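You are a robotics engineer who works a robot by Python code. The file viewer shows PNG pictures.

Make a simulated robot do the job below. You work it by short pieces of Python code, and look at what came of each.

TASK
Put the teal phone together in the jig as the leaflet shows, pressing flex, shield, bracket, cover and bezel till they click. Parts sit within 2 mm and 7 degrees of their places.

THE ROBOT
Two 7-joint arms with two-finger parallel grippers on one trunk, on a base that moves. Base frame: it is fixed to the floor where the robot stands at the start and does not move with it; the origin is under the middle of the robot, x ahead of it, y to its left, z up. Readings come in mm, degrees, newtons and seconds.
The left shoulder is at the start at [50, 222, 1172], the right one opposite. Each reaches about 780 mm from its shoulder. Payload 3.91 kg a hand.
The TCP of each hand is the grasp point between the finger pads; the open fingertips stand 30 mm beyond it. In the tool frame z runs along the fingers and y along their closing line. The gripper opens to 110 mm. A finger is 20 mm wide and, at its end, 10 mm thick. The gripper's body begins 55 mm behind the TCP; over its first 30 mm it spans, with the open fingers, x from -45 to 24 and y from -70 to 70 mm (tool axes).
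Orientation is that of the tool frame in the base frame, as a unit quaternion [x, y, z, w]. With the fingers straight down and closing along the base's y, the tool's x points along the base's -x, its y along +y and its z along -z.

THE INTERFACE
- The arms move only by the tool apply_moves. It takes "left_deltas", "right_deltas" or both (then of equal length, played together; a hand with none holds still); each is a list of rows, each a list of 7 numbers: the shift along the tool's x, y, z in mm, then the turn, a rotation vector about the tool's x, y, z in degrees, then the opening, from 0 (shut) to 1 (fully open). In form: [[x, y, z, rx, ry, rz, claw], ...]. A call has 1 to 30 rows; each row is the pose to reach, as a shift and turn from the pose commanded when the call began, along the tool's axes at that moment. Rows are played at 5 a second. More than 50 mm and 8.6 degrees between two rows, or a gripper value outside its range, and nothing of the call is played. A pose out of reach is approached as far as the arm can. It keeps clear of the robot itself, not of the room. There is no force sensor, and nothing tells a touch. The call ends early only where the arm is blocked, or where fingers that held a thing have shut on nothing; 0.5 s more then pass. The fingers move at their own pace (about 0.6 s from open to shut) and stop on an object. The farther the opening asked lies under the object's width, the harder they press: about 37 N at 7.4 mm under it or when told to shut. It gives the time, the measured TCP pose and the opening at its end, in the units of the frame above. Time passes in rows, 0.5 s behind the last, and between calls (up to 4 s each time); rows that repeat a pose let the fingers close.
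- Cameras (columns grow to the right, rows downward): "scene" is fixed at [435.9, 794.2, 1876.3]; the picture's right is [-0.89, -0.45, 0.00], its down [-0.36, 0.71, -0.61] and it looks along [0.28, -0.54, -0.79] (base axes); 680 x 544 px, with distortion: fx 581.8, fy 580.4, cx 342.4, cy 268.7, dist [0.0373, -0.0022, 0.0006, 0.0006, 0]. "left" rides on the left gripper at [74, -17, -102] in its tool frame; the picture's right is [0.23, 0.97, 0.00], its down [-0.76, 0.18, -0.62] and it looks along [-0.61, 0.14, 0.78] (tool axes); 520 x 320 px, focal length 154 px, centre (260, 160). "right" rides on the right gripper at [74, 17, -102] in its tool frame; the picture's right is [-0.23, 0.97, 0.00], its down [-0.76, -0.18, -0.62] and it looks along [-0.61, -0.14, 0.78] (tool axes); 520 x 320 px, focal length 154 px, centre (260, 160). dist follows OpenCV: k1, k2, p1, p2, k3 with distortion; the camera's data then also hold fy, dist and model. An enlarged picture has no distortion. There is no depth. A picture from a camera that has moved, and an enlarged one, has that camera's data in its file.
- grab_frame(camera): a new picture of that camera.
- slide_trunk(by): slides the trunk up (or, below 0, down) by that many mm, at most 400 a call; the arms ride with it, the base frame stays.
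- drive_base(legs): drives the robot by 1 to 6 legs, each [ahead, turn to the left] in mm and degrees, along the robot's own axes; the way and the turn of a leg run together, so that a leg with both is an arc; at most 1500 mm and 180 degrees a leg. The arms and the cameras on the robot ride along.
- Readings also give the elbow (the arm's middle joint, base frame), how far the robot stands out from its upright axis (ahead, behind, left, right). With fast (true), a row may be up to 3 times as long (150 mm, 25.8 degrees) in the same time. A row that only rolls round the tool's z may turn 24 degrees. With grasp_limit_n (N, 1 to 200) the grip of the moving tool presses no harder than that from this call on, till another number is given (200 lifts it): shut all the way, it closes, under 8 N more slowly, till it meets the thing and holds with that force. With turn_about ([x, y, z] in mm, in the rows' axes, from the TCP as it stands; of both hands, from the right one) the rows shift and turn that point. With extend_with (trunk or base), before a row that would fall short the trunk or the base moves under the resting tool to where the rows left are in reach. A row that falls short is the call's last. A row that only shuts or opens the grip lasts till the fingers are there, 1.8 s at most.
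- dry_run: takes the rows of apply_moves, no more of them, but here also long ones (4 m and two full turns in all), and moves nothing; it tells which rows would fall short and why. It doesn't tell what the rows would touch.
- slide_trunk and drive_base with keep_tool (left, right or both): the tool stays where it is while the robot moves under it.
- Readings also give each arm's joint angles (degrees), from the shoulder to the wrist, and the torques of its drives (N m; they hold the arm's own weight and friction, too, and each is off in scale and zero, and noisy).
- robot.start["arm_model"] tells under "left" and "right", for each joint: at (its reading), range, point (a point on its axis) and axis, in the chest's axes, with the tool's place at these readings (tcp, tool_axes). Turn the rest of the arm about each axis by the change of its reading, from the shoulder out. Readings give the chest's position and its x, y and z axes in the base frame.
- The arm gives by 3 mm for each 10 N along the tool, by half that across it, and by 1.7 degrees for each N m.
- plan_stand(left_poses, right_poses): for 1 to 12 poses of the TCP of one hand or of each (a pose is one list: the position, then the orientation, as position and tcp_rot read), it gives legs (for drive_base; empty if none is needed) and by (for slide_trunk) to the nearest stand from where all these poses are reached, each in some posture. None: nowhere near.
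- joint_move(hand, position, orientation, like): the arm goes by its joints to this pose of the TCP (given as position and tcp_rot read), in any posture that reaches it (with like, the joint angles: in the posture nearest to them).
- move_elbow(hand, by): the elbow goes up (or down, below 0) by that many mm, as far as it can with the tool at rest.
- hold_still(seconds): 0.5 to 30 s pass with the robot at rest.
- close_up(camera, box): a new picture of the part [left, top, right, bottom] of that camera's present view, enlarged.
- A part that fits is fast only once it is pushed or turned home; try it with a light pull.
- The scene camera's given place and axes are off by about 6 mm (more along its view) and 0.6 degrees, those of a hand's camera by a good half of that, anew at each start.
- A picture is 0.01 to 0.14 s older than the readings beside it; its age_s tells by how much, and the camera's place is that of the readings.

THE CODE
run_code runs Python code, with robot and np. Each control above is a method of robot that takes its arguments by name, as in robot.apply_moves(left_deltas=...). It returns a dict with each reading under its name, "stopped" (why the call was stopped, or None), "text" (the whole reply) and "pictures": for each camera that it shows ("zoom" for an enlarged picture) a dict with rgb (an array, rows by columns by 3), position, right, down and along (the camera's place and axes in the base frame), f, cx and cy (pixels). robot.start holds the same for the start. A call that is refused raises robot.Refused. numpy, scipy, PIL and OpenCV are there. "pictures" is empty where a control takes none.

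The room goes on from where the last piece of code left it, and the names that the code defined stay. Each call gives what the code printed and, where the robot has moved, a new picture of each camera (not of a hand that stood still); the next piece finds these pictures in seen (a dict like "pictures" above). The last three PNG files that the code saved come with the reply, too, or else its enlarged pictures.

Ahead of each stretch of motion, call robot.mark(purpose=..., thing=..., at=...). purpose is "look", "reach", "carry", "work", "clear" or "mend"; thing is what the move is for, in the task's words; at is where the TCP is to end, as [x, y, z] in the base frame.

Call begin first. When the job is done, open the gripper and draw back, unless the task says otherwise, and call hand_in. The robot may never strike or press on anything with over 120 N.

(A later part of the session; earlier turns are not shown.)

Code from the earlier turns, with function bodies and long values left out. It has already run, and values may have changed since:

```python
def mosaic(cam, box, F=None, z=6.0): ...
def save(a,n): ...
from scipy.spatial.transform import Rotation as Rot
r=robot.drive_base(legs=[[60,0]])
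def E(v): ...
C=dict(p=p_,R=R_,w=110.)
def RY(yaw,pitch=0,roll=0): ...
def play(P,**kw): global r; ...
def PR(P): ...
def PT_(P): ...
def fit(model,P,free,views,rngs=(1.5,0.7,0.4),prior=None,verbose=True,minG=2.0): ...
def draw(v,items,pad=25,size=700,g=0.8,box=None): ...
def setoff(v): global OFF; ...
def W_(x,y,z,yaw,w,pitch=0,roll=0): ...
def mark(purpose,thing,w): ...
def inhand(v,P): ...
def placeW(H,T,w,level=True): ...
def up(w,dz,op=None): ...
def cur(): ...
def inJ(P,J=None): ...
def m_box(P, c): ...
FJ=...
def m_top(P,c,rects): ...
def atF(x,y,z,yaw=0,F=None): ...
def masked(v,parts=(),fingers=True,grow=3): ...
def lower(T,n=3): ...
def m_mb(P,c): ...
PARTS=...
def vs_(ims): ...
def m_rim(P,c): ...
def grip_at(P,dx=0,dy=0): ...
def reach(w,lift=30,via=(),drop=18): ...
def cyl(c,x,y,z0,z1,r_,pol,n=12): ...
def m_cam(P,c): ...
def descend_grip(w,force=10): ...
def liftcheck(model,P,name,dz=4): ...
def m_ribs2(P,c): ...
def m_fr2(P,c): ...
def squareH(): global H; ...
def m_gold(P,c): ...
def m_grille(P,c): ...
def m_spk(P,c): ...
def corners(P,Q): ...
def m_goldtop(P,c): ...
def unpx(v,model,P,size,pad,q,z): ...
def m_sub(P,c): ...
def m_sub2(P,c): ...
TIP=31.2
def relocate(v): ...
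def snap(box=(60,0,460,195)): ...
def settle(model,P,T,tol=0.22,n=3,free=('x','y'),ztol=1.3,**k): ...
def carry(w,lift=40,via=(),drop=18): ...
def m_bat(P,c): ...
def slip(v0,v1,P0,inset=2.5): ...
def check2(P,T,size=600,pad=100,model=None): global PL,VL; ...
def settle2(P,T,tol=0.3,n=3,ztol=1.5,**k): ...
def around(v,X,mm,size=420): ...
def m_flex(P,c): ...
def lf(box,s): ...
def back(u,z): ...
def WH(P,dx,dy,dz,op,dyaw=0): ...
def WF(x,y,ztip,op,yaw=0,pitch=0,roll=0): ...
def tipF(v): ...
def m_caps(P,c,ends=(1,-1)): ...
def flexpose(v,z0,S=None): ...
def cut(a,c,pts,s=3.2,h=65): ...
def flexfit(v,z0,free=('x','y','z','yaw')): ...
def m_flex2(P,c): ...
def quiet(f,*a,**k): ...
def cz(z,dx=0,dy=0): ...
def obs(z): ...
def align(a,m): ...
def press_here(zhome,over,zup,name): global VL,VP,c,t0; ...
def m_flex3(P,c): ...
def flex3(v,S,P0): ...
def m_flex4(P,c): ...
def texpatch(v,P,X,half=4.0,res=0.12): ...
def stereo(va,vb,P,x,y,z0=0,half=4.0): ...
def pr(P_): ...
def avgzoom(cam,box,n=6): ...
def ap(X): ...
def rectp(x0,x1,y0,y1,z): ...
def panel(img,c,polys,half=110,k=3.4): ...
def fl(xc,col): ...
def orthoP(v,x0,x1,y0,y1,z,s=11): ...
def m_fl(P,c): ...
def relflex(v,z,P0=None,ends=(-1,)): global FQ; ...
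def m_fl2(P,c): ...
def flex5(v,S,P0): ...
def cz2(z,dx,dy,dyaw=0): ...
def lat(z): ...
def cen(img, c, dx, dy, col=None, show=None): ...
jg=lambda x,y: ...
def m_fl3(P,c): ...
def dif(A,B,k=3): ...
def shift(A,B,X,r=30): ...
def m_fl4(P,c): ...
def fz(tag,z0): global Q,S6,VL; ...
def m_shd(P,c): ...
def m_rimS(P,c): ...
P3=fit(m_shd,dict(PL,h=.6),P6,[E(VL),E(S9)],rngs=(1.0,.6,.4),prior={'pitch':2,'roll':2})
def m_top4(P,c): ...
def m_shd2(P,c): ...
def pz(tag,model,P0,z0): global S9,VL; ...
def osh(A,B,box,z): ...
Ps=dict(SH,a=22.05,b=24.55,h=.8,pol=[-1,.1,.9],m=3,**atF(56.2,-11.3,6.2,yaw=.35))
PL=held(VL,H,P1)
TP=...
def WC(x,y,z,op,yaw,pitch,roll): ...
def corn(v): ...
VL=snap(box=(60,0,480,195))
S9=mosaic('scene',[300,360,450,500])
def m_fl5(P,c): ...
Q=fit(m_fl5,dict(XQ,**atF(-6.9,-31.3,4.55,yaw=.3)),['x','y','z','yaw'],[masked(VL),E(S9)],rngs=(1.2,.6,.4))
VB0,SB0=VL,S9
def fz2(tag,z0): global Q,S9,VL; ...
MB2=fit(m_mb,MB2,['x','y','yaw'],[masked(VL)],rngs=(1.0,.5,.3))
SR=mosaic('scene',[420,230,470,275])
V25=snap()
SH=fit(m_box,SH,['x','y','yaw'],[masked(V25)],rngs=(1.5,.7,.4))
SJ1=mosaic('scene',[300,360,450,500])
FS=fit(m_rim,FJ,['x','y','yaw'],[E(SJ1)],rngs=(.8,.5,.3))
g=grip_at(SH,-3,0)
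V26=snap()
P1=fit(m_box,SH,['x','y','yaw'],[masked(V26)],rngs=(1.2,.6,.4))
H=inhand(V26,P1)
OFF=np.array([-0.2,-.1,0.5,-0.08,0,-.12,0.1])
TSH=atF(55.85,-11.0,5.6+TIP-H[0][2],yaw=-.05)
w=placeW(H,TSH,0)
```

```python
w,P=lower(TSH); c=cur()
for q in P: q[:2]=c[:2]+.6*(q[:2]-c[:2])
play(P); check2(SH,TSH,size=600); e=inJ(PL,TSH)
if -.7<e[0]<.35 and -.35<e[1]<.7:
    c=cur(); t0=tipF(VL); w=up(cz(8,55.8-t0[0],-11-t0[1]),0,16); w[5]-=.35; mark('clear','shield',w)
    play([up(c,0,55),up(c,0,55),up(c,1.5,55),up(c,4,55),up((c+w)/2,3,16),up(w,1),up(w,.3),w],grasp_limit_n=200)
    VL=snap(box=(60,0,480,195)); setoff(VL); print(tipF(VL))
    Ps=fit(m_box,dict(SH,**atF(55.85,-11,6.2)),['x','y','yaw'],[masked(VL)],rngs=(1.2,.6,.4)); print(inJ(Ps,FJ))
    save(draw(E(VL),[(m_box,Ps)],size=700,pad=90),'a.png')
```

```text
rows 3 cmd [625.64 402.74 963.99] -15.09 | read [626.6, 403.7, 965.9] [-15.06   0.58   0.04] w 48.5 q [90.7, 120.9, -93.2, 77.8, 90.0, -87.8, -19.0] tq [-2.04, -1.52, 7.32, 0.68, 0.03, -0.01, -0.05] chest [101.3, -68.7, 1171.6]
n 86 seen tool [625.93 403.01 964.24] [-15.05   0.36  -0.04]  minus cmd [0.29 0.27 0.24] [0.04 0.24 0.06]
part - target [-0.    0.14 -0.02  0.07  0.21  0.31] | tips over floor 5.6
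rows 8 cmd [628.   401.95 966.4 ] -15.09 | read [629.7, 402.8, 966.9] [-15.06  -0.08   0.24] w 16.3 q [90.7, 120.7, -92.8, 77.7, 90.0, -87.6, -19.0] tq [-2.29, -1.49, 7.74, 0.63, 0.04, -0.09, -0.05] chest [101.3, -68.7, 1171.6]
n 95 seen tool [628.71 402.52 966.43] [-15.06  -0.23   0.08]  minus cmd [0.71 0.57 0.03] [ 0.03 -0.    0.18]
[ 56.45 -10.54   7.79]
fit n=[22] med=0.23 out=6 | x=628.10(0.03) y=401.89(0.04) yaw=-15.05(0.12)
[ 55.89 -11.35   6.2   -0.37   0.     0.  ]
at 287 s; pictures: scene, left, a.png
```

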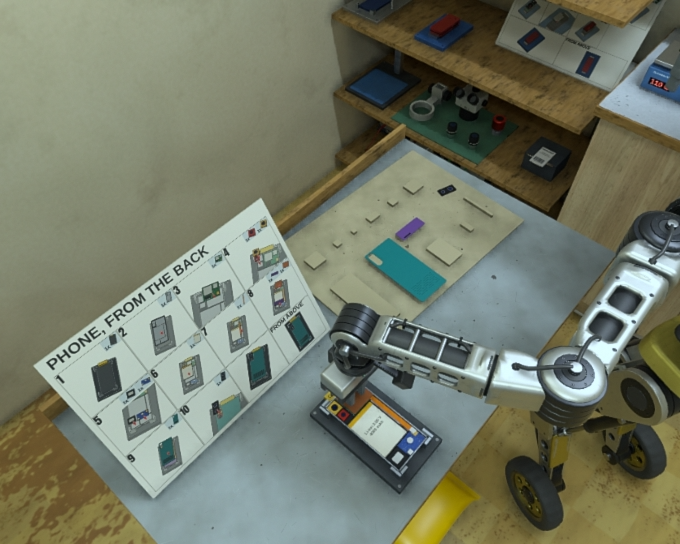

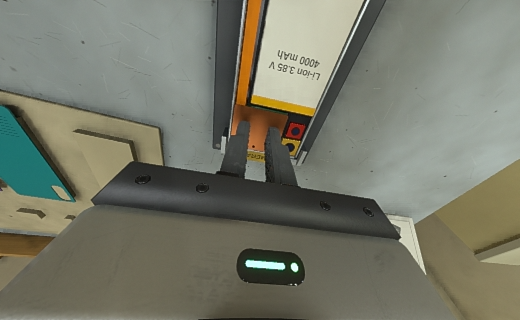

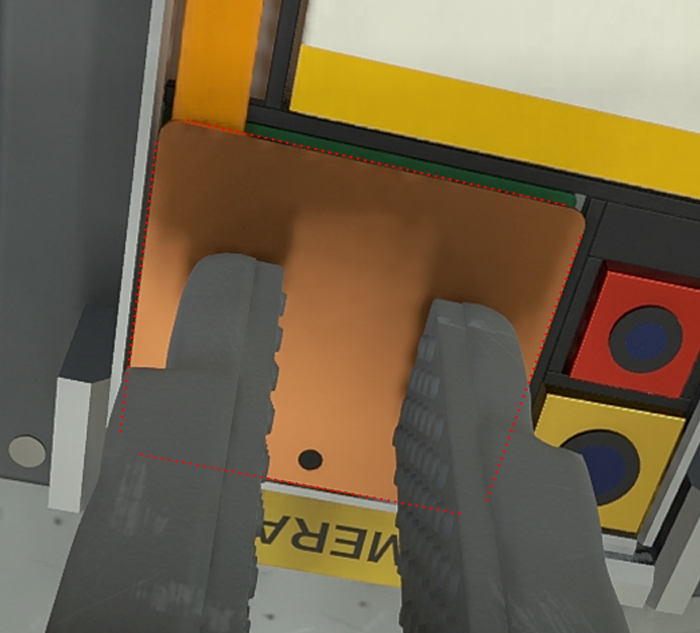

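```python
VS0=VL; SS0=mosaic('scene',[300,360,450,500])
c=cur(); t0=tipF(VL); mark('work','shield',cz(4.4))
play([cz(z) for z in (6.6,5.4,3.6,1.2,-1.4,-4,-4)])
VP=snap(box=(60,0,480,195)); print(tipF(VP))
if tipF(VP)[2]<4.8:
    play([cz(z) for z in (-1,2,4.6,6.4,7.8)])
    VL=snap(box=(60,0,480,195)); print(tipF(VL)); S9=mosaic('scene',[300,360,450,500])
    print('dot',osh(VS0,VL,(71,77.3,-14,-8),6),'near corner',osh(VS0,VL,(33.5,40,7,14.5),6),'scene',shift(SS0,S9,(36,11,6),9))
    save(np.hstack([np.rot90(orthoP(v_,26,86,-42,20,5,10)[0]) for v_ in (VS0,VL)]),'a.png'); save(dif(S9,SS0,2)[50:450,100:520],'b.png')
```

```text
rows 7 cmd [628.   401.95 954.61] -15.09 | read [629.3, 403.1, 964.2] [-15.06  -0.41   0.4 ] w 16.2 q [90.8, 120.8, -93.9, 77.7, 90.1, -86.4, -18.9] tq [-3.34, -2.56, -0.15, 1.5, 0.52, -0.16, -0.04] chest [99.1, -70.8, 1171.3]
n 98 seen tool [627.79 401.96 963.06] [-15.02  -0.55   0.29]  minus cmd [-0.21  0.01  8.45] [ 0.07 -0.32  0.39]
[ 55.88 -11.2    4.42]
rows 5 cmd [628.   401.95 966.41] -15.09 | read [628.6, 402.2, 966.8] [-15.17  -0.1    0.13] w 16.3 q [91.9, 121.0, -93.2, 78.2, 89.3, -88.1, -18.8] tq [-2.75, -2.07, 7.83, 0.79, 0.07, -0.03, -0.03] chest [99.8, -69.4, 1171.4]
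n 98 seen tool [627.22 401.91 965.65] [-15.07  -0.19   0.03]  minus cmd [-0.78 -0.04 -0.76] [0.02 0.04 0.13]
[ 55.14 -11.54   7.  ]
dot [-0.64  0.1   0.99] near corner [-0.26 -0.15  0.96] scene (array([-0.25,  0.54], dtype=float32), 0.967)
at 290 s; pictures: scene, a.png, b.png
```

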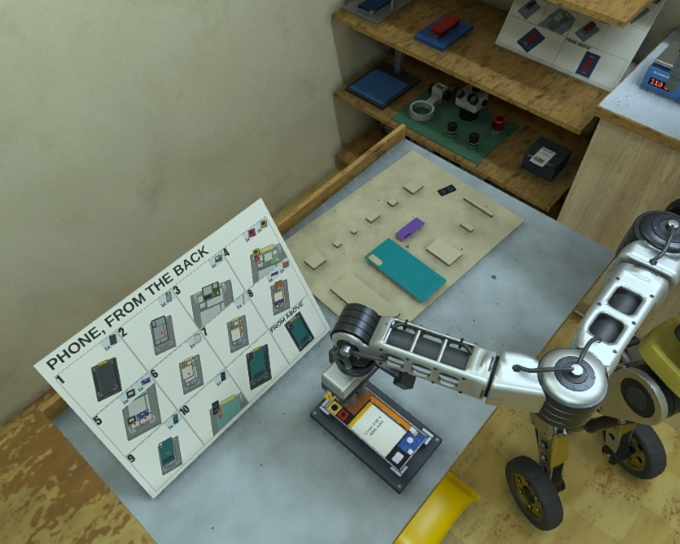

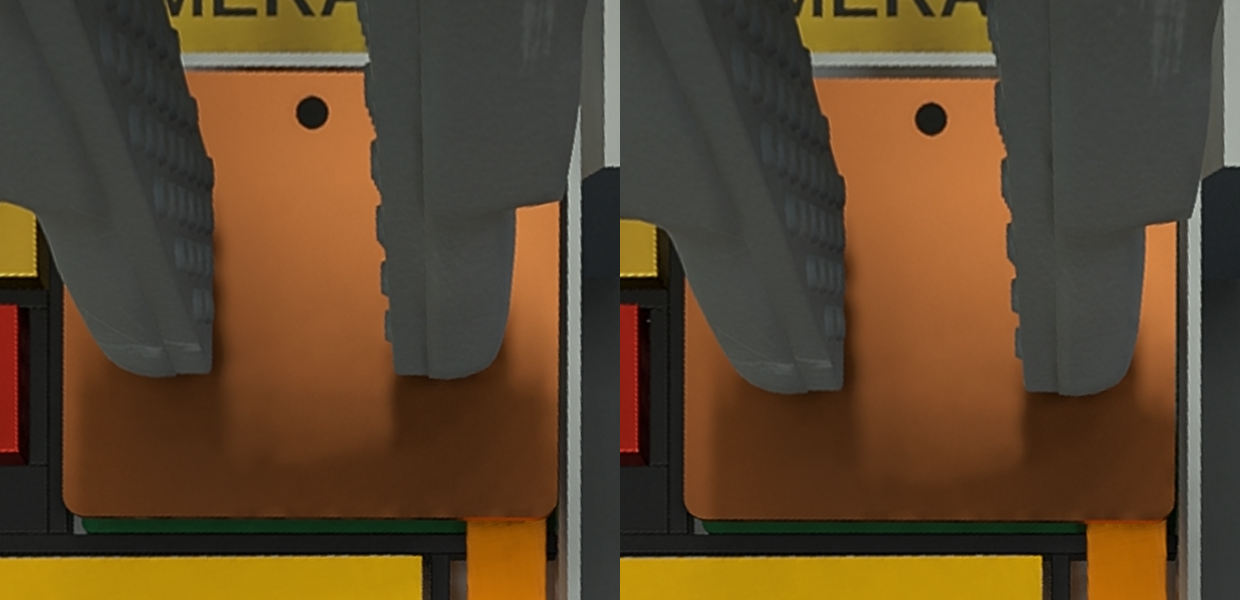

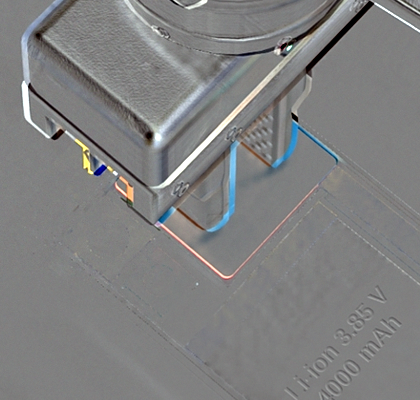

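```python
BR_=dict(PARTS['brk'],h=.8)
OFF=np.array([0.3,0,-.9,-.15,0,0,.2])
g=grip_at(BR_,9.5,0); w=W_(g[0],g[1],BR_['z']+40,BR_['yaw'],78); mark('reach','bracket',w)
reach(w,lift=28)
V27=snap(); setoff(V27)
BK=fit(m_box,BR_,['x','y','yaw','a','b'],[masked(V27)],rngs=(1.5,.7,.4))
save(draw(E(V27),[(m_box,BK)],size=800,pad=80),'a.png')
SJ2=mosaic('scene',[300,360,450,500]); FS=fit(m_rim,FJ,['x','y','yaw'],[E(SJ2)],rngs=(.8,.5,.3)); print('frame by scene',inJ(FS,FJ)); save(SJ2['rgb'],'b.png')
```

```text
rows 15 cmd [708.29 -17.67 955.71] -18.34 | read [708.9, -18.7, 955.9] [-18.3    0.08  -0.24] w 78.2 q [88.7, 71.8, -93.0, 90.8, 89.7, -85.7, 39.8] tq [7.86, -0.27, 7.71, 1.29, -0.02, 0.02, -0.01] chest [99.8, -69.5, 1171.6]
n 51 seen tool [709.17 -18.86 955.59] [-18.31  -0.05  -0.24]  minus cmd [ 0.88 -1.19 -0.12] [ 0.04 -0.05 -0.04]
fit n=[34] med=0.04 out=0 | x=699.56(0.02) y=-14.71(0.02) yaw=-18.45(0.04) a=13.03(0.01) b=35.05(0.02)
fit n=[28] med=0.26 out=0 | x=577.30(0.05) y=427.00(0.03) yaw=-14.71(0.05)
frame by scene [ 0.39  0.06  0.   -0.03  0.    0.  ]
at 293 s; pictures: scene, left, a.png, b.png
```

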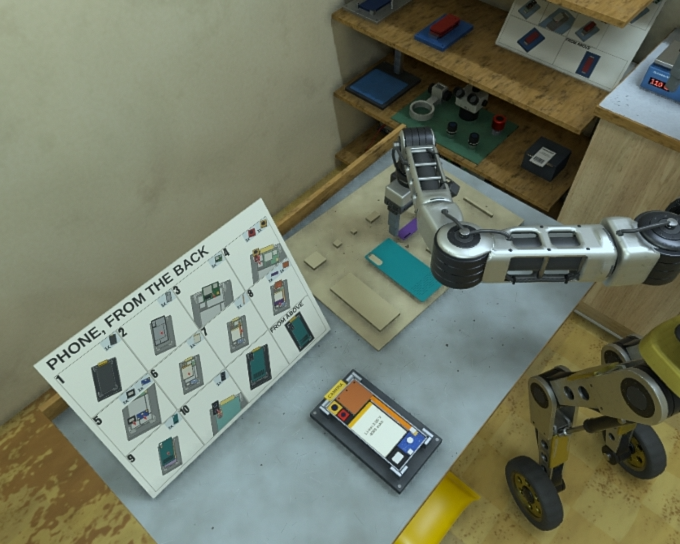

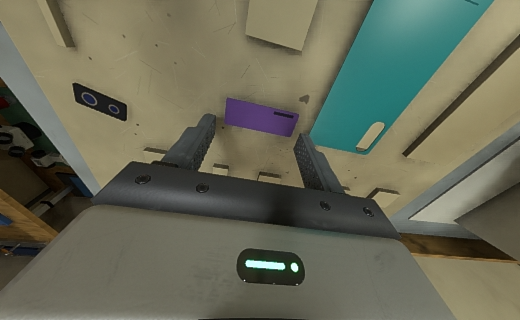

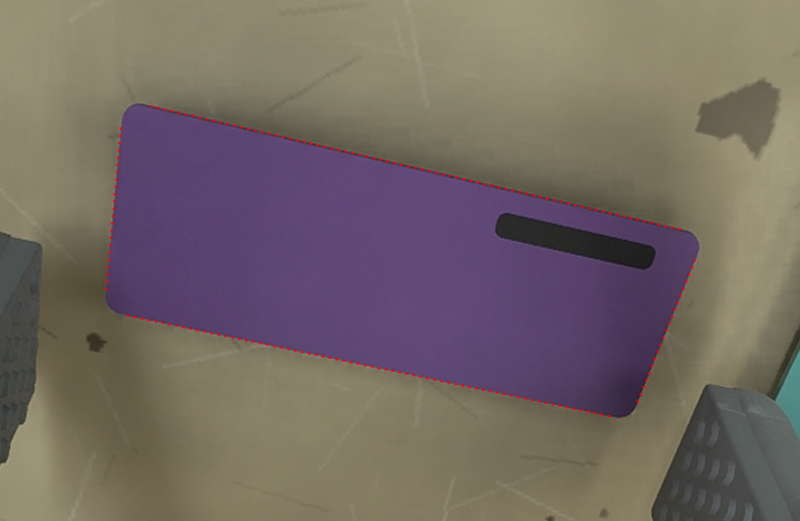

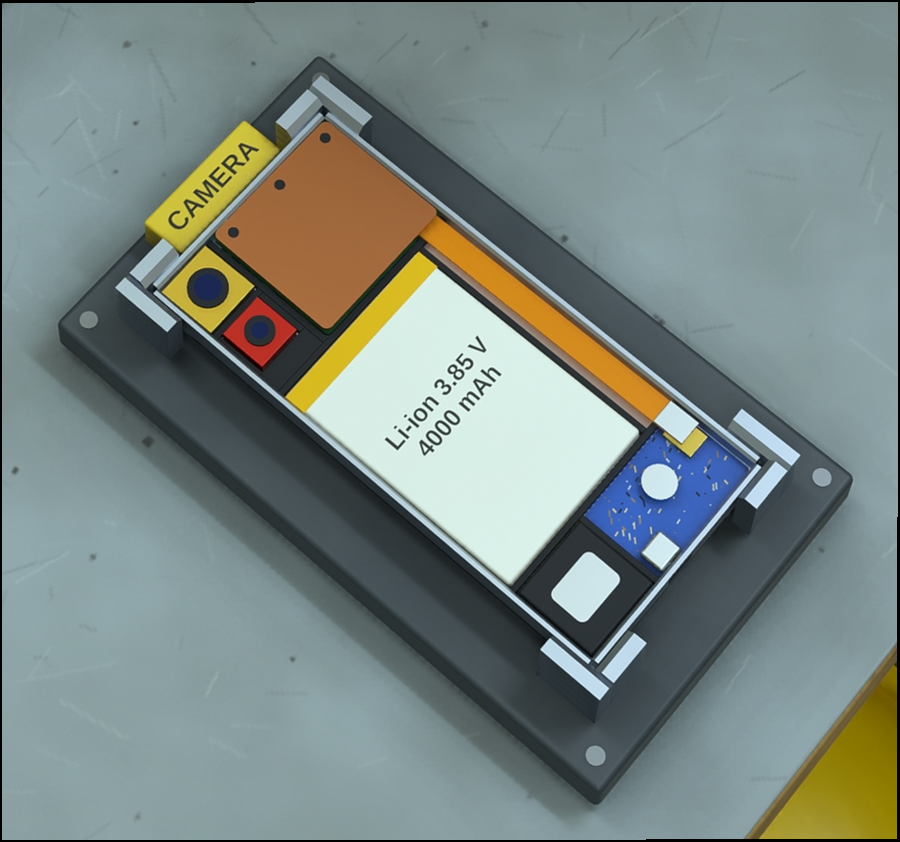

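```python
OFF[:3]+=[-.1,.4,-.2]
g=grip_at(BK,9.3,0); w=W_(g[0],g[1],913.4+TIP,BK['yaw'],C['w']); mark('reach','bracket',w)
descend_grip(w,12)
V28=snap(); P1=fit(m_box,BK,['x','y','yaw'],[masked(V28)],rngs=(1.5,.7,.4)); H=inhand(V28,P1); print(H[0],Rot.from_matrix(RY(0)@H[1]).as_euler('ZYX',degrees=True))
save(draw(E(V28),[(m_box,P1)],size=600,pad=60),'b.png')
assert 68.5<r['left_gripper_width']<70.6 and -10.2<H[0][0]<-8.3
OFF=np.array([0.1,.1,0.2,-0.08,0,0,-.1])
TBK=atF(-66.0,0.1,5.6+TIP-H[0][2],yaw=-.03)
w=placeW(H,TBK,0); mark('carry','bracket',w); carry(up(w,5))
check2(BK,TBK,size=800); print(tipF(VL))
P3=fit(m_box,PL,['x','y','yaw'],[masked(VL)],rngs=(1.0,.6,.4)); print(inJ(P3,TBK))
```

```text
rows 8 cmd [707.6  -16.86 944.92] -18.49 | read [708.9, -16.6, 944.4] [-18.3   -0.04  -0.23] w 69.3 q [87.3, 71.9, -93.4, 90.9, 89.2, -84.1, 39.8] tq [8.27, 0.04, 7.73, 0.92, 0.0, -0.03, -0.03] chest [99.8, -69.5, 1171.6]
n 47 seen tool [708.21 -17.72 944.67] [-18.34  -0.06  -0.25]  minus cmd [ 0.61 -0.86 -0.25] [ 0.15 -0.11 -0.29]
fit n=[28] med=0.23 out=0 | x=699.56(0.02) y=-15.11(0.04) yaw=-18.15(0.05)
[ 9.06 -0.11 29.85] [0.19 0.06 0.25]
Traceback (most recent call last):
  File "code158", line 6, in <module>
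    assert 68.5<r['left_gripper_width']<70.6 and -10.2<H[0][0]<-8.3
           ^^^^^^^^^^^^^^^^^^^^^^^^^^^^^^^^^^^^^^^^^^^^^^^^^^^^^^^^
AssertionError
at 295 s; pictures: scene, left, b.png
```

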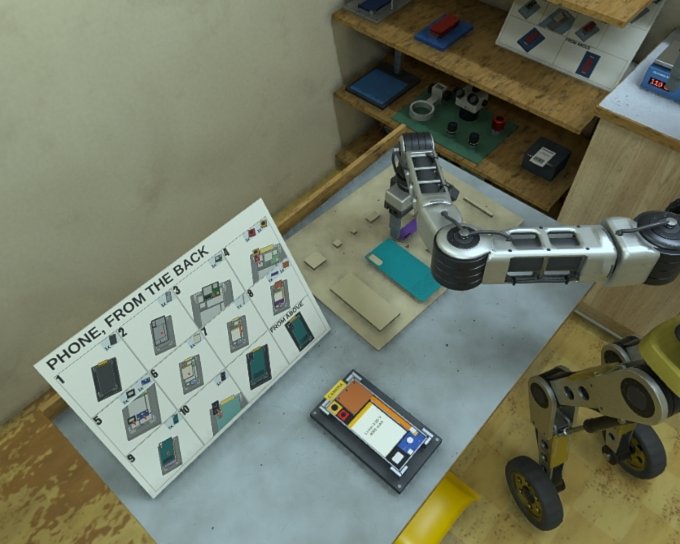

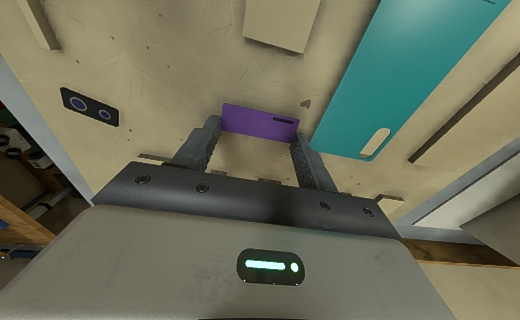

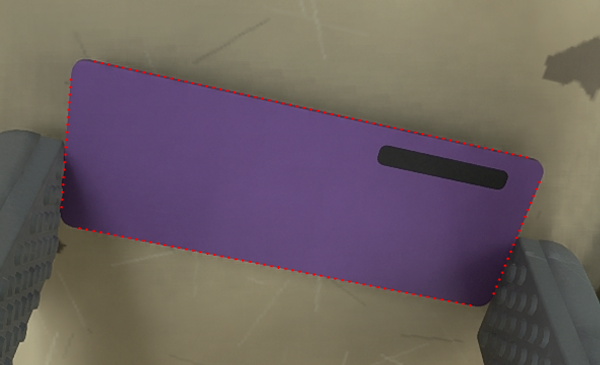

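```python
OFF=np.array([0.1,.1,0.2,-0.08,0,0,-.1])
TBK=atF(-66.0,0.1,5.6+TIP-H[0][2],yaw=-.03)
w=placeW(H,TBK,0); mark('carry','bracket',w); carry(up(w,5))
check2(BK,TBK,size=800); print(tipF(VL))
P3=fit(m_box,PL,['x','y','yaw'],[masked(VL)],rngs=(1.0,.6,.4)); print(inJ(P3,TBK))
S9=mosaic('scene',[300,360,450,500]); save(draw(E(S9),[(m_box,PL)],size=600,pad=60),'b.png')
```

```text
rows 21 cmd [521.78 441.54 969.04] -14.82 | read [521.2, 441.9, 971.9] [-15.06   0.37   0.18] w 69.3 q [93.4, 140.1, -92.0, 90.1, 87.0, -90.3, -25.8] tq [-5.67, -2.33, 7.65, 1.51, -0.01, 0.01, 0.0] chest [101.0, -70.1, 1174.9]
n 56 seen tool [521.01 441.44 970.18] [-15.01   0.18   0.18]  minus cmd [-0.77 -0.1   1.14] [-0.19  0.18  0.08]
part - target [-0.88 -0.31  5.97 -0.11  0.24  0.43] | tips over floor 11.54
[-57.82  -0.14  11.54]
fit n=[26] med=0.35 out=3 | x=512.12(0.02) y=443.73(0.06) yaw=-14.56(0.07)
[-0.9  -0.38  5.97  0.16  0.24  0.43]
at 300 s; pictures: scene, left, a.png, b.png
```

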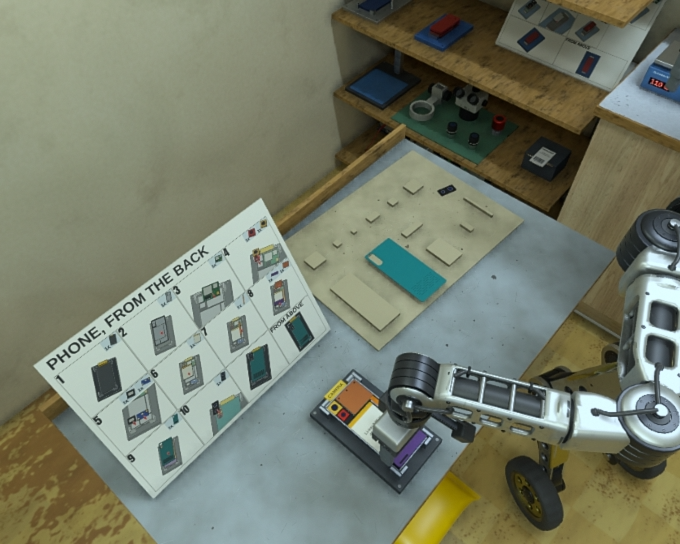

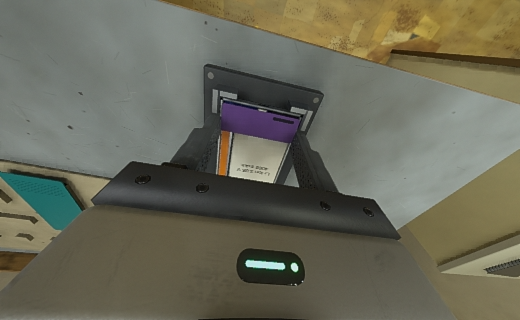

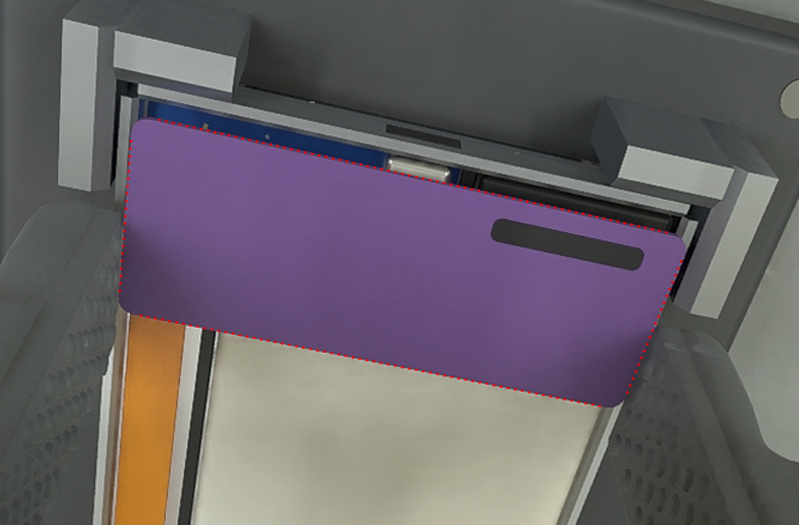

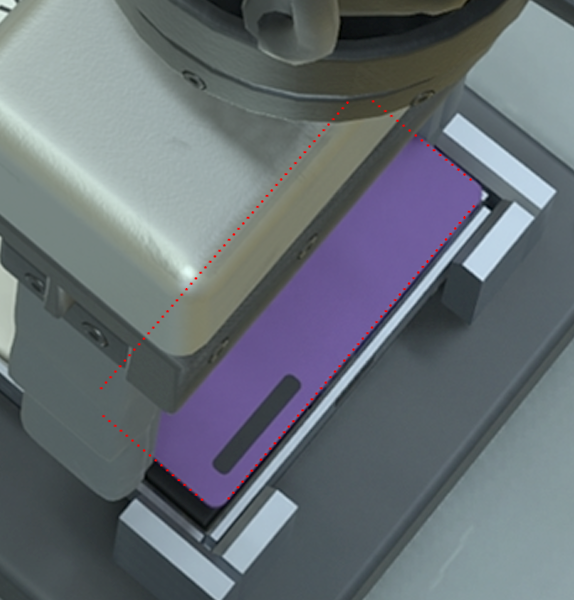

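```python
w,P=lower(TBK); c=cur()
for q in P: q[:2]=c[:2]+.75*(q[:2]-c[:2]); q[3]=c[3]
play(P); check2(BK,TBK,size=600); e=inJ(PL,TBK)
if -.45<e[0]<.7 and abs(e[1])<.65 and e[2]<1:
    c=cur(); t0=tipF(VL); w=up(cz(8,-66-t0[0],0-t0[1]),0,16); mark('clear','bracket',w)
    play([up(c,0,76),up(c,0,76),up(c,2,76),up(c,5.5,76),up(c,6.5,16),up((c+w)/2,5,16),up(w,2.5),up(w,.6),w],grasp_limit_n=200)
    VL=snap(box=(60,0,480,195)); setoff(VL); print(tipF(VL))
    Pb=fit(m_box,dict(BK,**atF(-66,0.1,6.2)),['x','y','yaw'],[masked(VL)],rngs=(1.2,.6,.4)); print(inJ(Pb,FJ))
    save(draw(E(VL),[(m_box,Pb)],size=800,pad=90),'a.png')
```

```text
rows 3 cmd [522.47 441.6  963.07] -14.82 | read [522.7, 442.5, 965.0] [-15.06   0.26   0.2 ] w 69.3 q [93.8, 139.9, -93.2, 89.9, 86.7, -89.4, -25.8] tq [-5.33, -2.54, 7.5, 0.87, 0.02, -0.01, -0.06] chest [100.8, -70.1, 1174.9]
n 52 seen tool [522.05 441.07 963.86] [-15.01   0.12   0.21]  minus cmd [-0.42 -0.52  0.79] [-0.18  0.12  0.11]
part - target [ 0.25 -0.38 -0.36 -0.1   0.18  0.46] | tips over floor 5.22
rows 9 cmd [513.52 444.16 965.85] -14.82 | read [515.5, 444.2, 966.0] [-15.06   0.37   0.18] w 16.4 q [93.4, 141.4, -92.7, 90.7, 87.0, -89.5, -26.5] tq [-5.55, -1.14, 7.67, 1.09, -0.06, 0.01, -0.05] chest [101.0, -70.0, 1174.9]
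n 66 seen tool [513.46 443.95 966.02] [-15.02   0.18   0.19]  minus cmd [-0.06 -0.21  0.17] [-0.2   0.18  0.09]
[-65.76   0.38   7.38]
fit n=[19] med=0.90 out=6 | x=512.76(0.04) y=443.46(0.04) yaw=-15.96(0.10)
[-66.22  -0.37   6.2   -1.27   0.     0.  ]
at 303 s; pictures: scene, left, a.png
```

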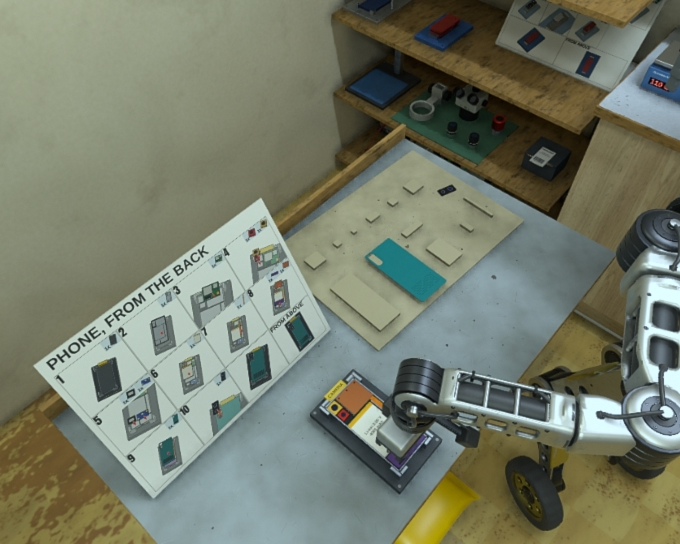

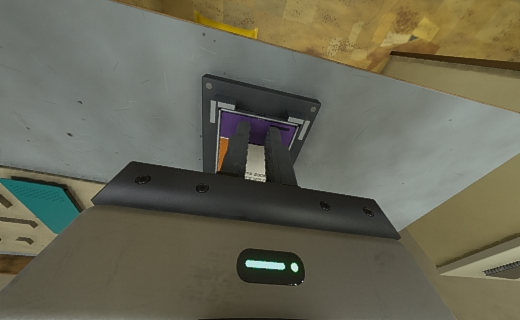

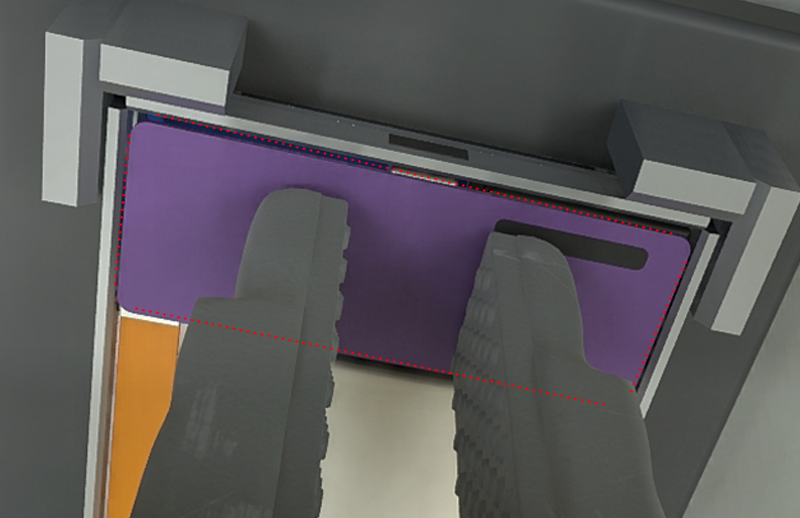

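```python
BK['pol']=[-.5,1,-.5]
Pb=fit(m_box,dict(BK,**atF(-65.4,-.3,6.2)),['x','y','yaw'],[masked(VL)],rngs=(.7,.5,.3)); print(inJ(Pb,FJ))
VK0=VL; SK0=mosaic('scene',[300,360,450,500])
save(draw(E(VL),[(m_box,Pb)],size=900,pad=60),'a.png'); save(draw(E(SK0),[(m_box,Pb)],size=700,pad=40),'b.png')
```

```text
fit n=[19] med=0.27 out=1 | x=513.16(0.03) y=443.38(0.03) yaw=-15.07(0.07)
[-65.81  -0.35   6.2   -0.38   0.     0.  ]
at 303 s; pictures: a.png, b.png
```

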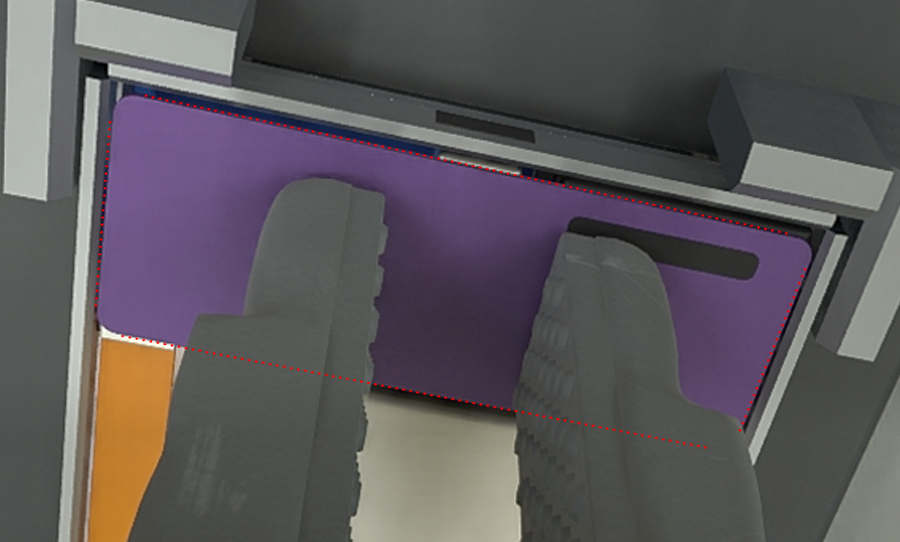

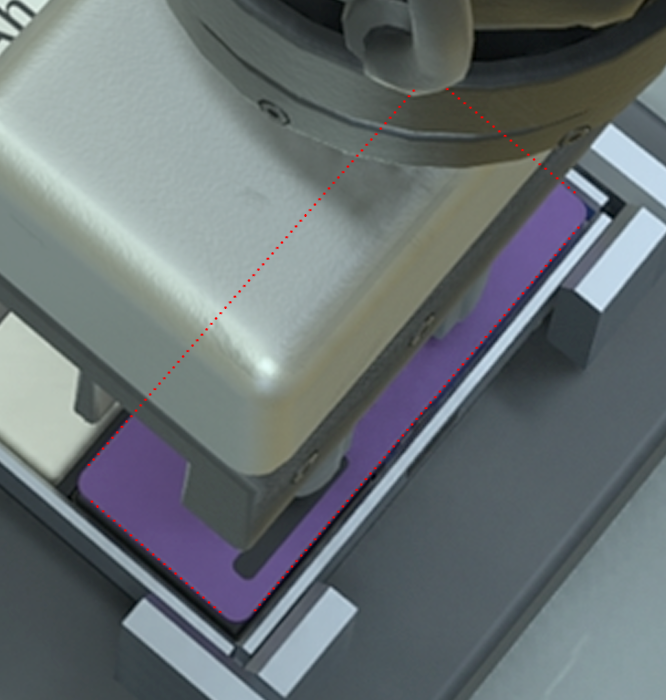

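```python
c=cur(); t0=tipF(VL); mark('work','bracket',cz(4.4))
play([cz(z,0,.15) for z in (6.4,5.3,3.6,1.2,-1.4,-4,-4)])
VP=snap(box=(60,0,480,195)); print(tipF(VP))
if tipF(VP)[2]<4.8:
    play([cz(z,0,.15) for z in (-1,2,4.6,6.4,8.2)])
    VL=snap(box=(60,0,480,195)); print(tipF(VL)); S9=mosaic('scene',[300,360,450,500])
    print('slot',osh(VK0,VL,(-78,-71,25,33),6),'scene',shift(SK0,S9,(-74.5,28,6),12),'frame',shift(SK0,S9,(48,26,4),25))
    Pb2=fit(m_box,dict(Pb,z=FJ['z']+4.8),['x','y','yaw'],[masked(VL)],rngs=(.7,.5,.3)); print(inJ(Pb2,FJ))
    print('cam',PR(FJ).T@(E(VL)['position']-PT_(FJ)))
    save(np.hstack([np.rot90(orthoP(v_,-86,-46,-42,42,5,9)[0]) for v_ in (VK0,VL)]),'a.png'); save(dif(S9,SK0,2)[380:740,480:840],'b.png')
```

```text
rows 7 cmd [513.56 444.31 954.47] -14.82 | read [514.1, 444.1, 964.1] [-14.95   0.07   0.57] w 16.4 q [93.7, 141.4, -93.5, 90.4, 86.7, -88.8, -26.6] tq [-4.91, -2.6, 0.61, 1.2, 0.28, -0.01, -0.04] chest [98.6, -71.1, 1175.3]
n 60 seen tool [513.12 443.91 963.1 ] [-14.95  -0.13   0.42]  minus cmd [-0.43 -0.4   8.63] [-0.13 -0.13  0.32]
[-65.91   0.38   4.47]
rows 5 cmd [513.56 444.31 966.67] -14.82 | read [514.5, 444.1, 967.6] [-15.06   0.27   0.31] w 16.4 q [93.1, 141.4, -92.6, 90.7, 87.2, -89.4, -26.5] tq [-6.37, -1.53, 7.91, 1.21, 0.03, -0.08, -0.03] chest [100.9, -70.4, 1174.8]
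n 64 seen tool [513.35 443.91 966.65] [-14.99   0.15   0.17]  minus cmd [-0.2  -0.4  -0.02] [-0.17  0.15  0.07]
[-65.84   0.3    8.01]
slot [-0.62 -0.29  0.99] scene (array([-0.11,  0.48], dtype=float32), 0.898) frame (array([-0.02, -0.04], dtype=float32), 0.996)
fit n=[21] med=0.41 out=0 | x=513.20(0.03) y=443.76(0.03) yaw=-15.25(0.08)
[-65.87   0.03   4.8   -0.57   0.     0.  ]
cam [-136.23  -14.02  141.96]
at 306 s; pictures: scene, a.png, b.png
```

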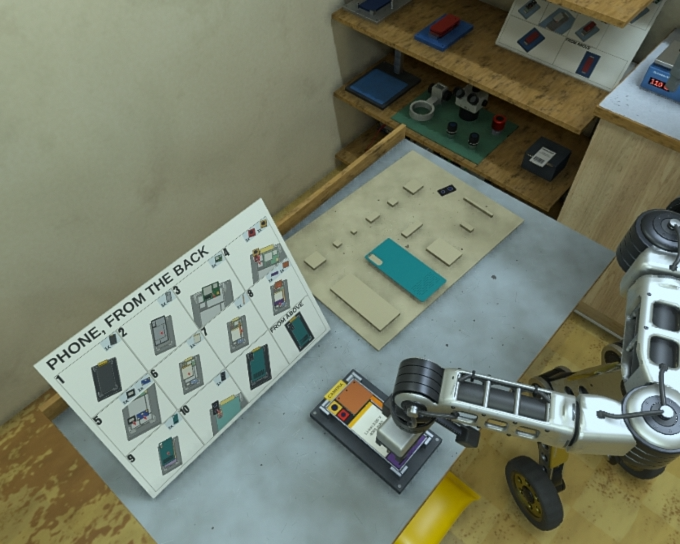

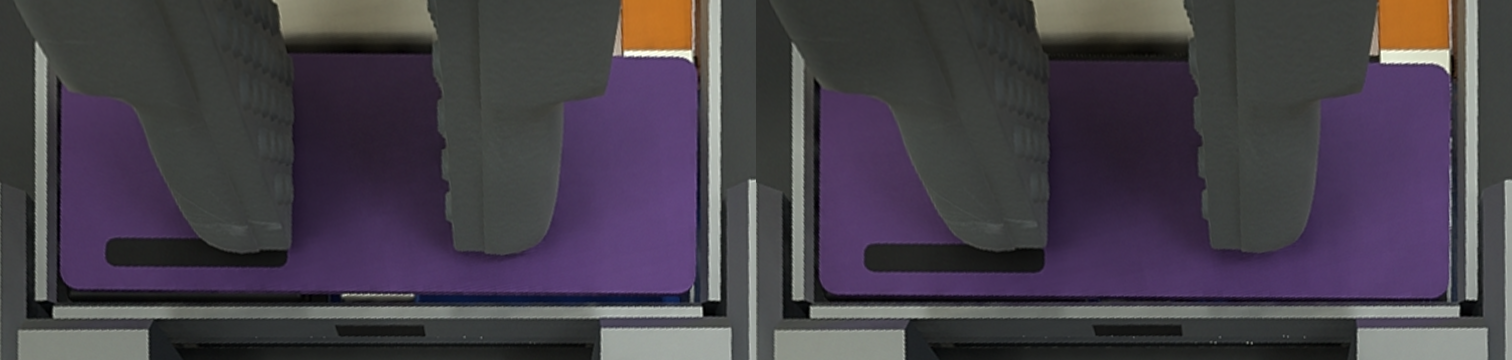

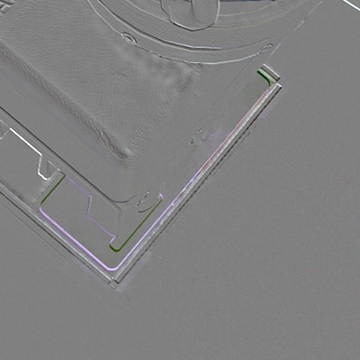

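```python
CV=dict(PARTS['cov'],h=1.4)
OFF=np.array([0.6,-.7,-.2,0.05,0,-.05,-.1])
g=grip_at(CV,-2,0); w=W_(g[0],g[1],CV['z']+40,CV['yaw'],85); mark('reach','cover',w)
reach(w,lift=28)
V29=snap(); setoff(V29)
CK=fit(m_box,CV,['x','y','yaw','b'],[masked(V29)],rngs=(1.5,.7,.4))
save(draw(E(V29),[(m_box,CK)],size=900,pad=80),'a.png')
SJ3=mosaic('scene',[300,360,450,500]); FS=fit(m_rim,FJ,['x','y','yaw'],[E(SJ3)],rngs=(.8,.5,.3)); print('frame by scene',inJ(FS,FJ)); save(SJ3['rgb'],'b.png')
C2=fit(m_box,CK,['x','y','z','yaw','a','b','h'],[masked(V29),masked(V25),masked(V27),E(vs_[0]) if False else masked(V28)],rngs=(1.0,.6,.4))
```

```text
rows 14 cmd [663.34  93.27 955.7 ] -18.51 | read [663.8, 92.5, 955.2] [-18.53   0.06   0.34] w 84.6 q [87.1, 93.8, -92.2, 105.9, 88.5, -85.3, 32.9] tq [3.87, 0.48, 7.3, 0.85, -0.02, 0.04, -0.04] chest [101.3, -69.8, 1172.0]
n 36 seen tool [663.05  91.89 954.85] [-18.38  -0.02   0.24]  minus cmd [-0.29 -1.38 -0.85] [ 0.12 -0.07  0.14]
fit n=[33] med=0.07 out=0 | x=665.57(0.01) y=92.08(0.02) yaw=-18.46(0.02) b=37.95(0.01)
fit n=[28] med=0.25 out=0 | x=577.36(0.05) y=426.93(0.03) yaw=-14.68(0.05)
frame by scene [0.46 0.01 0.   0.01 0.   0.  ]
fit n=[33, 23, 22, 23] med=0.18 out=0 | x=665.81(0.02) y=92.01(0.02) z=915.36(0.05) yaw=-18.46(0.02) a=81.01(0.02) b=38.00(0.02) h=0.56(0.08)
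at 309 s; pictures: scene, left, a.png, b.png
```

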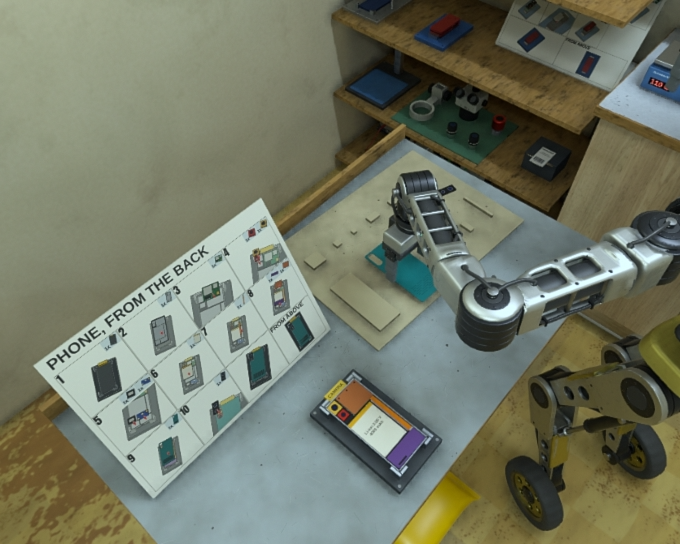

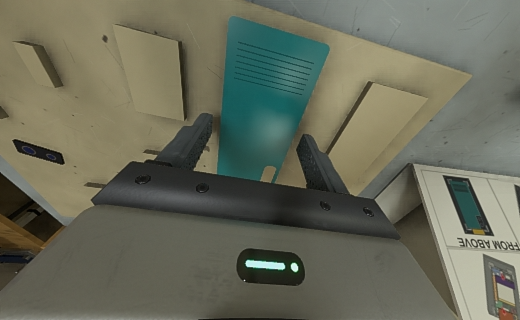

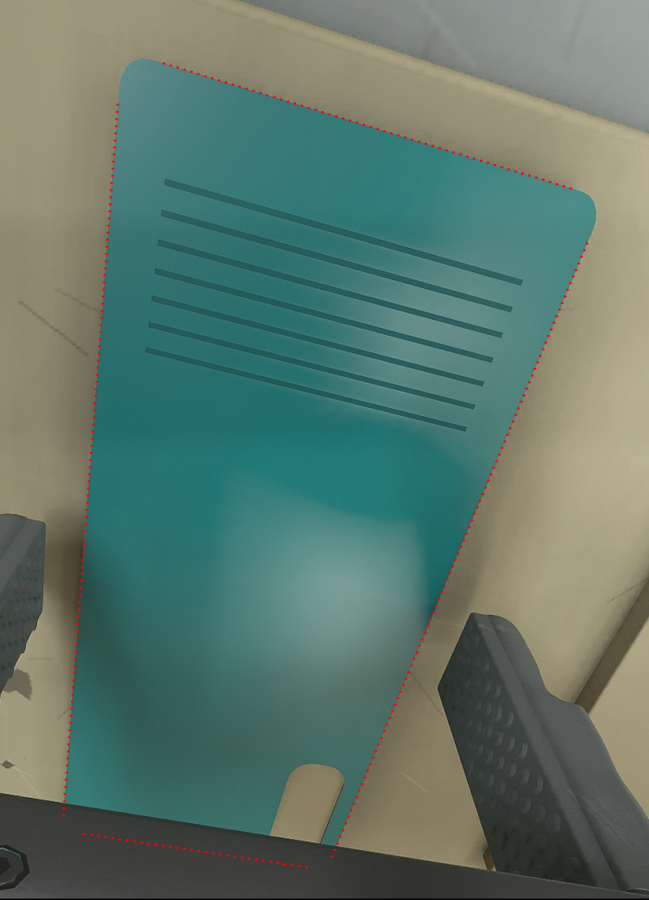

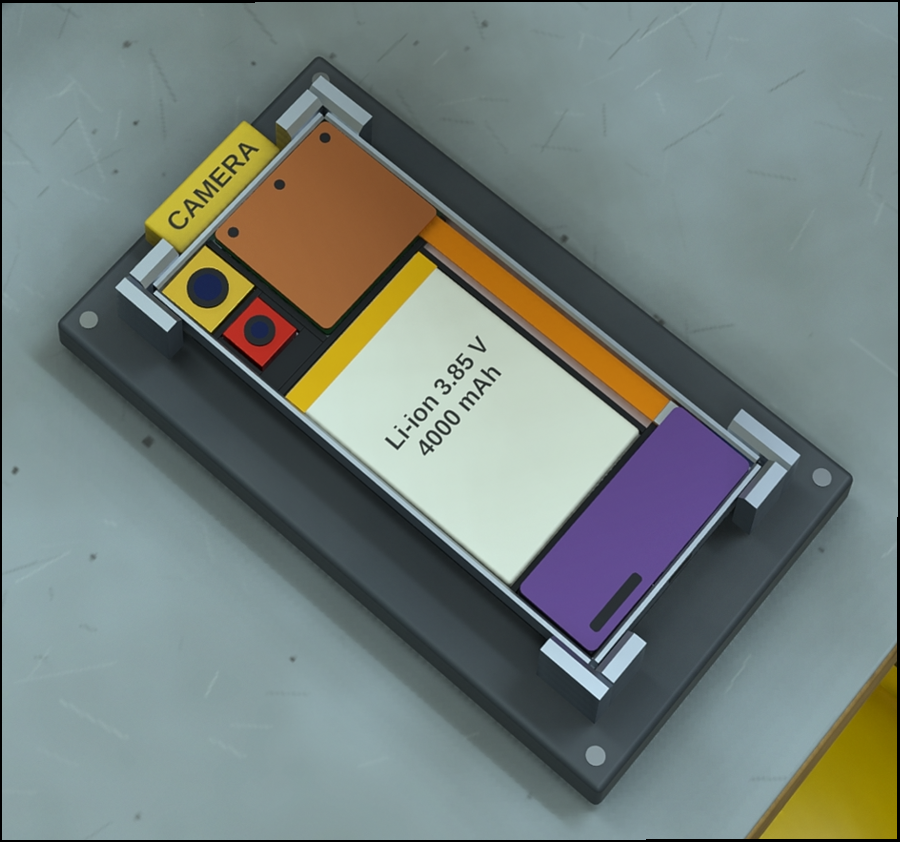

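```python
print('flex since click',shift(SJ1,SJ3,(-10,-30,3),25),'frame',shift(SJ1,SJ3,(26,30,4),25),'shield',shift(SJ2,SJ3,(72,-11,5),20))
CK=fit(m_box,dict(C2,a=81.,b=38.,z=915.3,h=.8),['x','y','yaw'],[masked(V29)],rngs=(1.0,.6,.4))
OFF[:3]+=[.2,.4,0]
g=grip_at(CK,-2,0); w=W_(g[0],g[1],912.9+TIP,CK['yaw'],C['w']); w[6]+=.2; mark('reach','cover',w)
descend_grip(w,18)
V30=snap(); P1=fit(m_box,CK,['x','y','yaw'],[masked(V30)],rngs=(1.5,.7,.4)); H=inhand(V30,P1); print(H[0],Rot.from_matrix(RY(0)@H[1]).as_euler('ZYX',degrees=True))
save(draw(E(V30),[(m_box,P1)],size=600,pad=60),'b.png')
assert 74<r['left_gripper_width']<76.6
OFF=np.array([0.1,0,0.5,-0.1,0,0,0])
TCV=atF(-0.55,0.1,5.5+TIP-H[0][2],yaw=.04)
w=placeW(H,TCV,0); mark('carry','cover',w); carry(up(w,7),lift=50)
check2(CK,TCV,size=900); print(tipF(VL))
S9=mosaic('scene',[300,360,450,500]); save(draw(E(S9),[(m_box,PL)],size=800,pad=60),'c.png')
```

```text
flex since click (array([ 0.13, -0.01], dtype=float32), 0.972) frame (array([ 0.  , -0.08], dtype=float32), 0.997) shield (array([-0.07, -0.06], dtype=float32), 0.916)
fit n=[33] med=0.07 out=0 | x=665.78(0.01) y=92.04(0.02) yaw=-18.46(0.02)
rows 8 cmd [663.98  93.65 944.95] -18.58 | read [663.9, 93.6, 944.9] [-18.53   0.17   0.32] w 75.3 q [85.9, 93.7, -93.1, 105.5, 88.1, -83.3, 32.7] tq [4.41, 0.51, 7.74, 0.91, 0.01, -0.03, -0.02] chest [101.3, -69.8, 1172.0]
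n 28 seen tool [663.22  93.52 944.  ] [-18.4    0.01   0.25]  minus cmd [-0.75 -0.13 -0.95] [ 0.18 -0.06  0.19]
fit n=[26] med=0.10 out=5 | x=666.03(0.01) y=92.74(0.03) yaw=-18.41(0.03)
[-2.92  0.01 28.7 ] [-0.01 -0.01 -0.25]
rows 17 cmd [573.47 428.   970.64] -14.54 | read [574.2, 427.7, 970.7] [-14.7    0.04   0.34] w 75.3 q [93.6, 130.9, -92.0, 84.2, 87.2, -90.4, -22.3] tq [-4.22, -2.54, 7.52, 1.33, 0.0, 0.0, -0.01] chest [101.3, -69.8, 1171.9]
n 57 seen tool [573.44 427.37 970.63] [-14.78  -0.16   0.21]  minus cmd [-0.04 -0.62 -0.01] [-0.25 -0.16  0.21]
part - target [ 0.1  -0.54  6.5  -0.15 -0.17 -0.04] | tips over floor 11.99
[-3.36 -0.44 11.99]
at 315 s; pictures: scene, left, b.png, a.png, c.png
```

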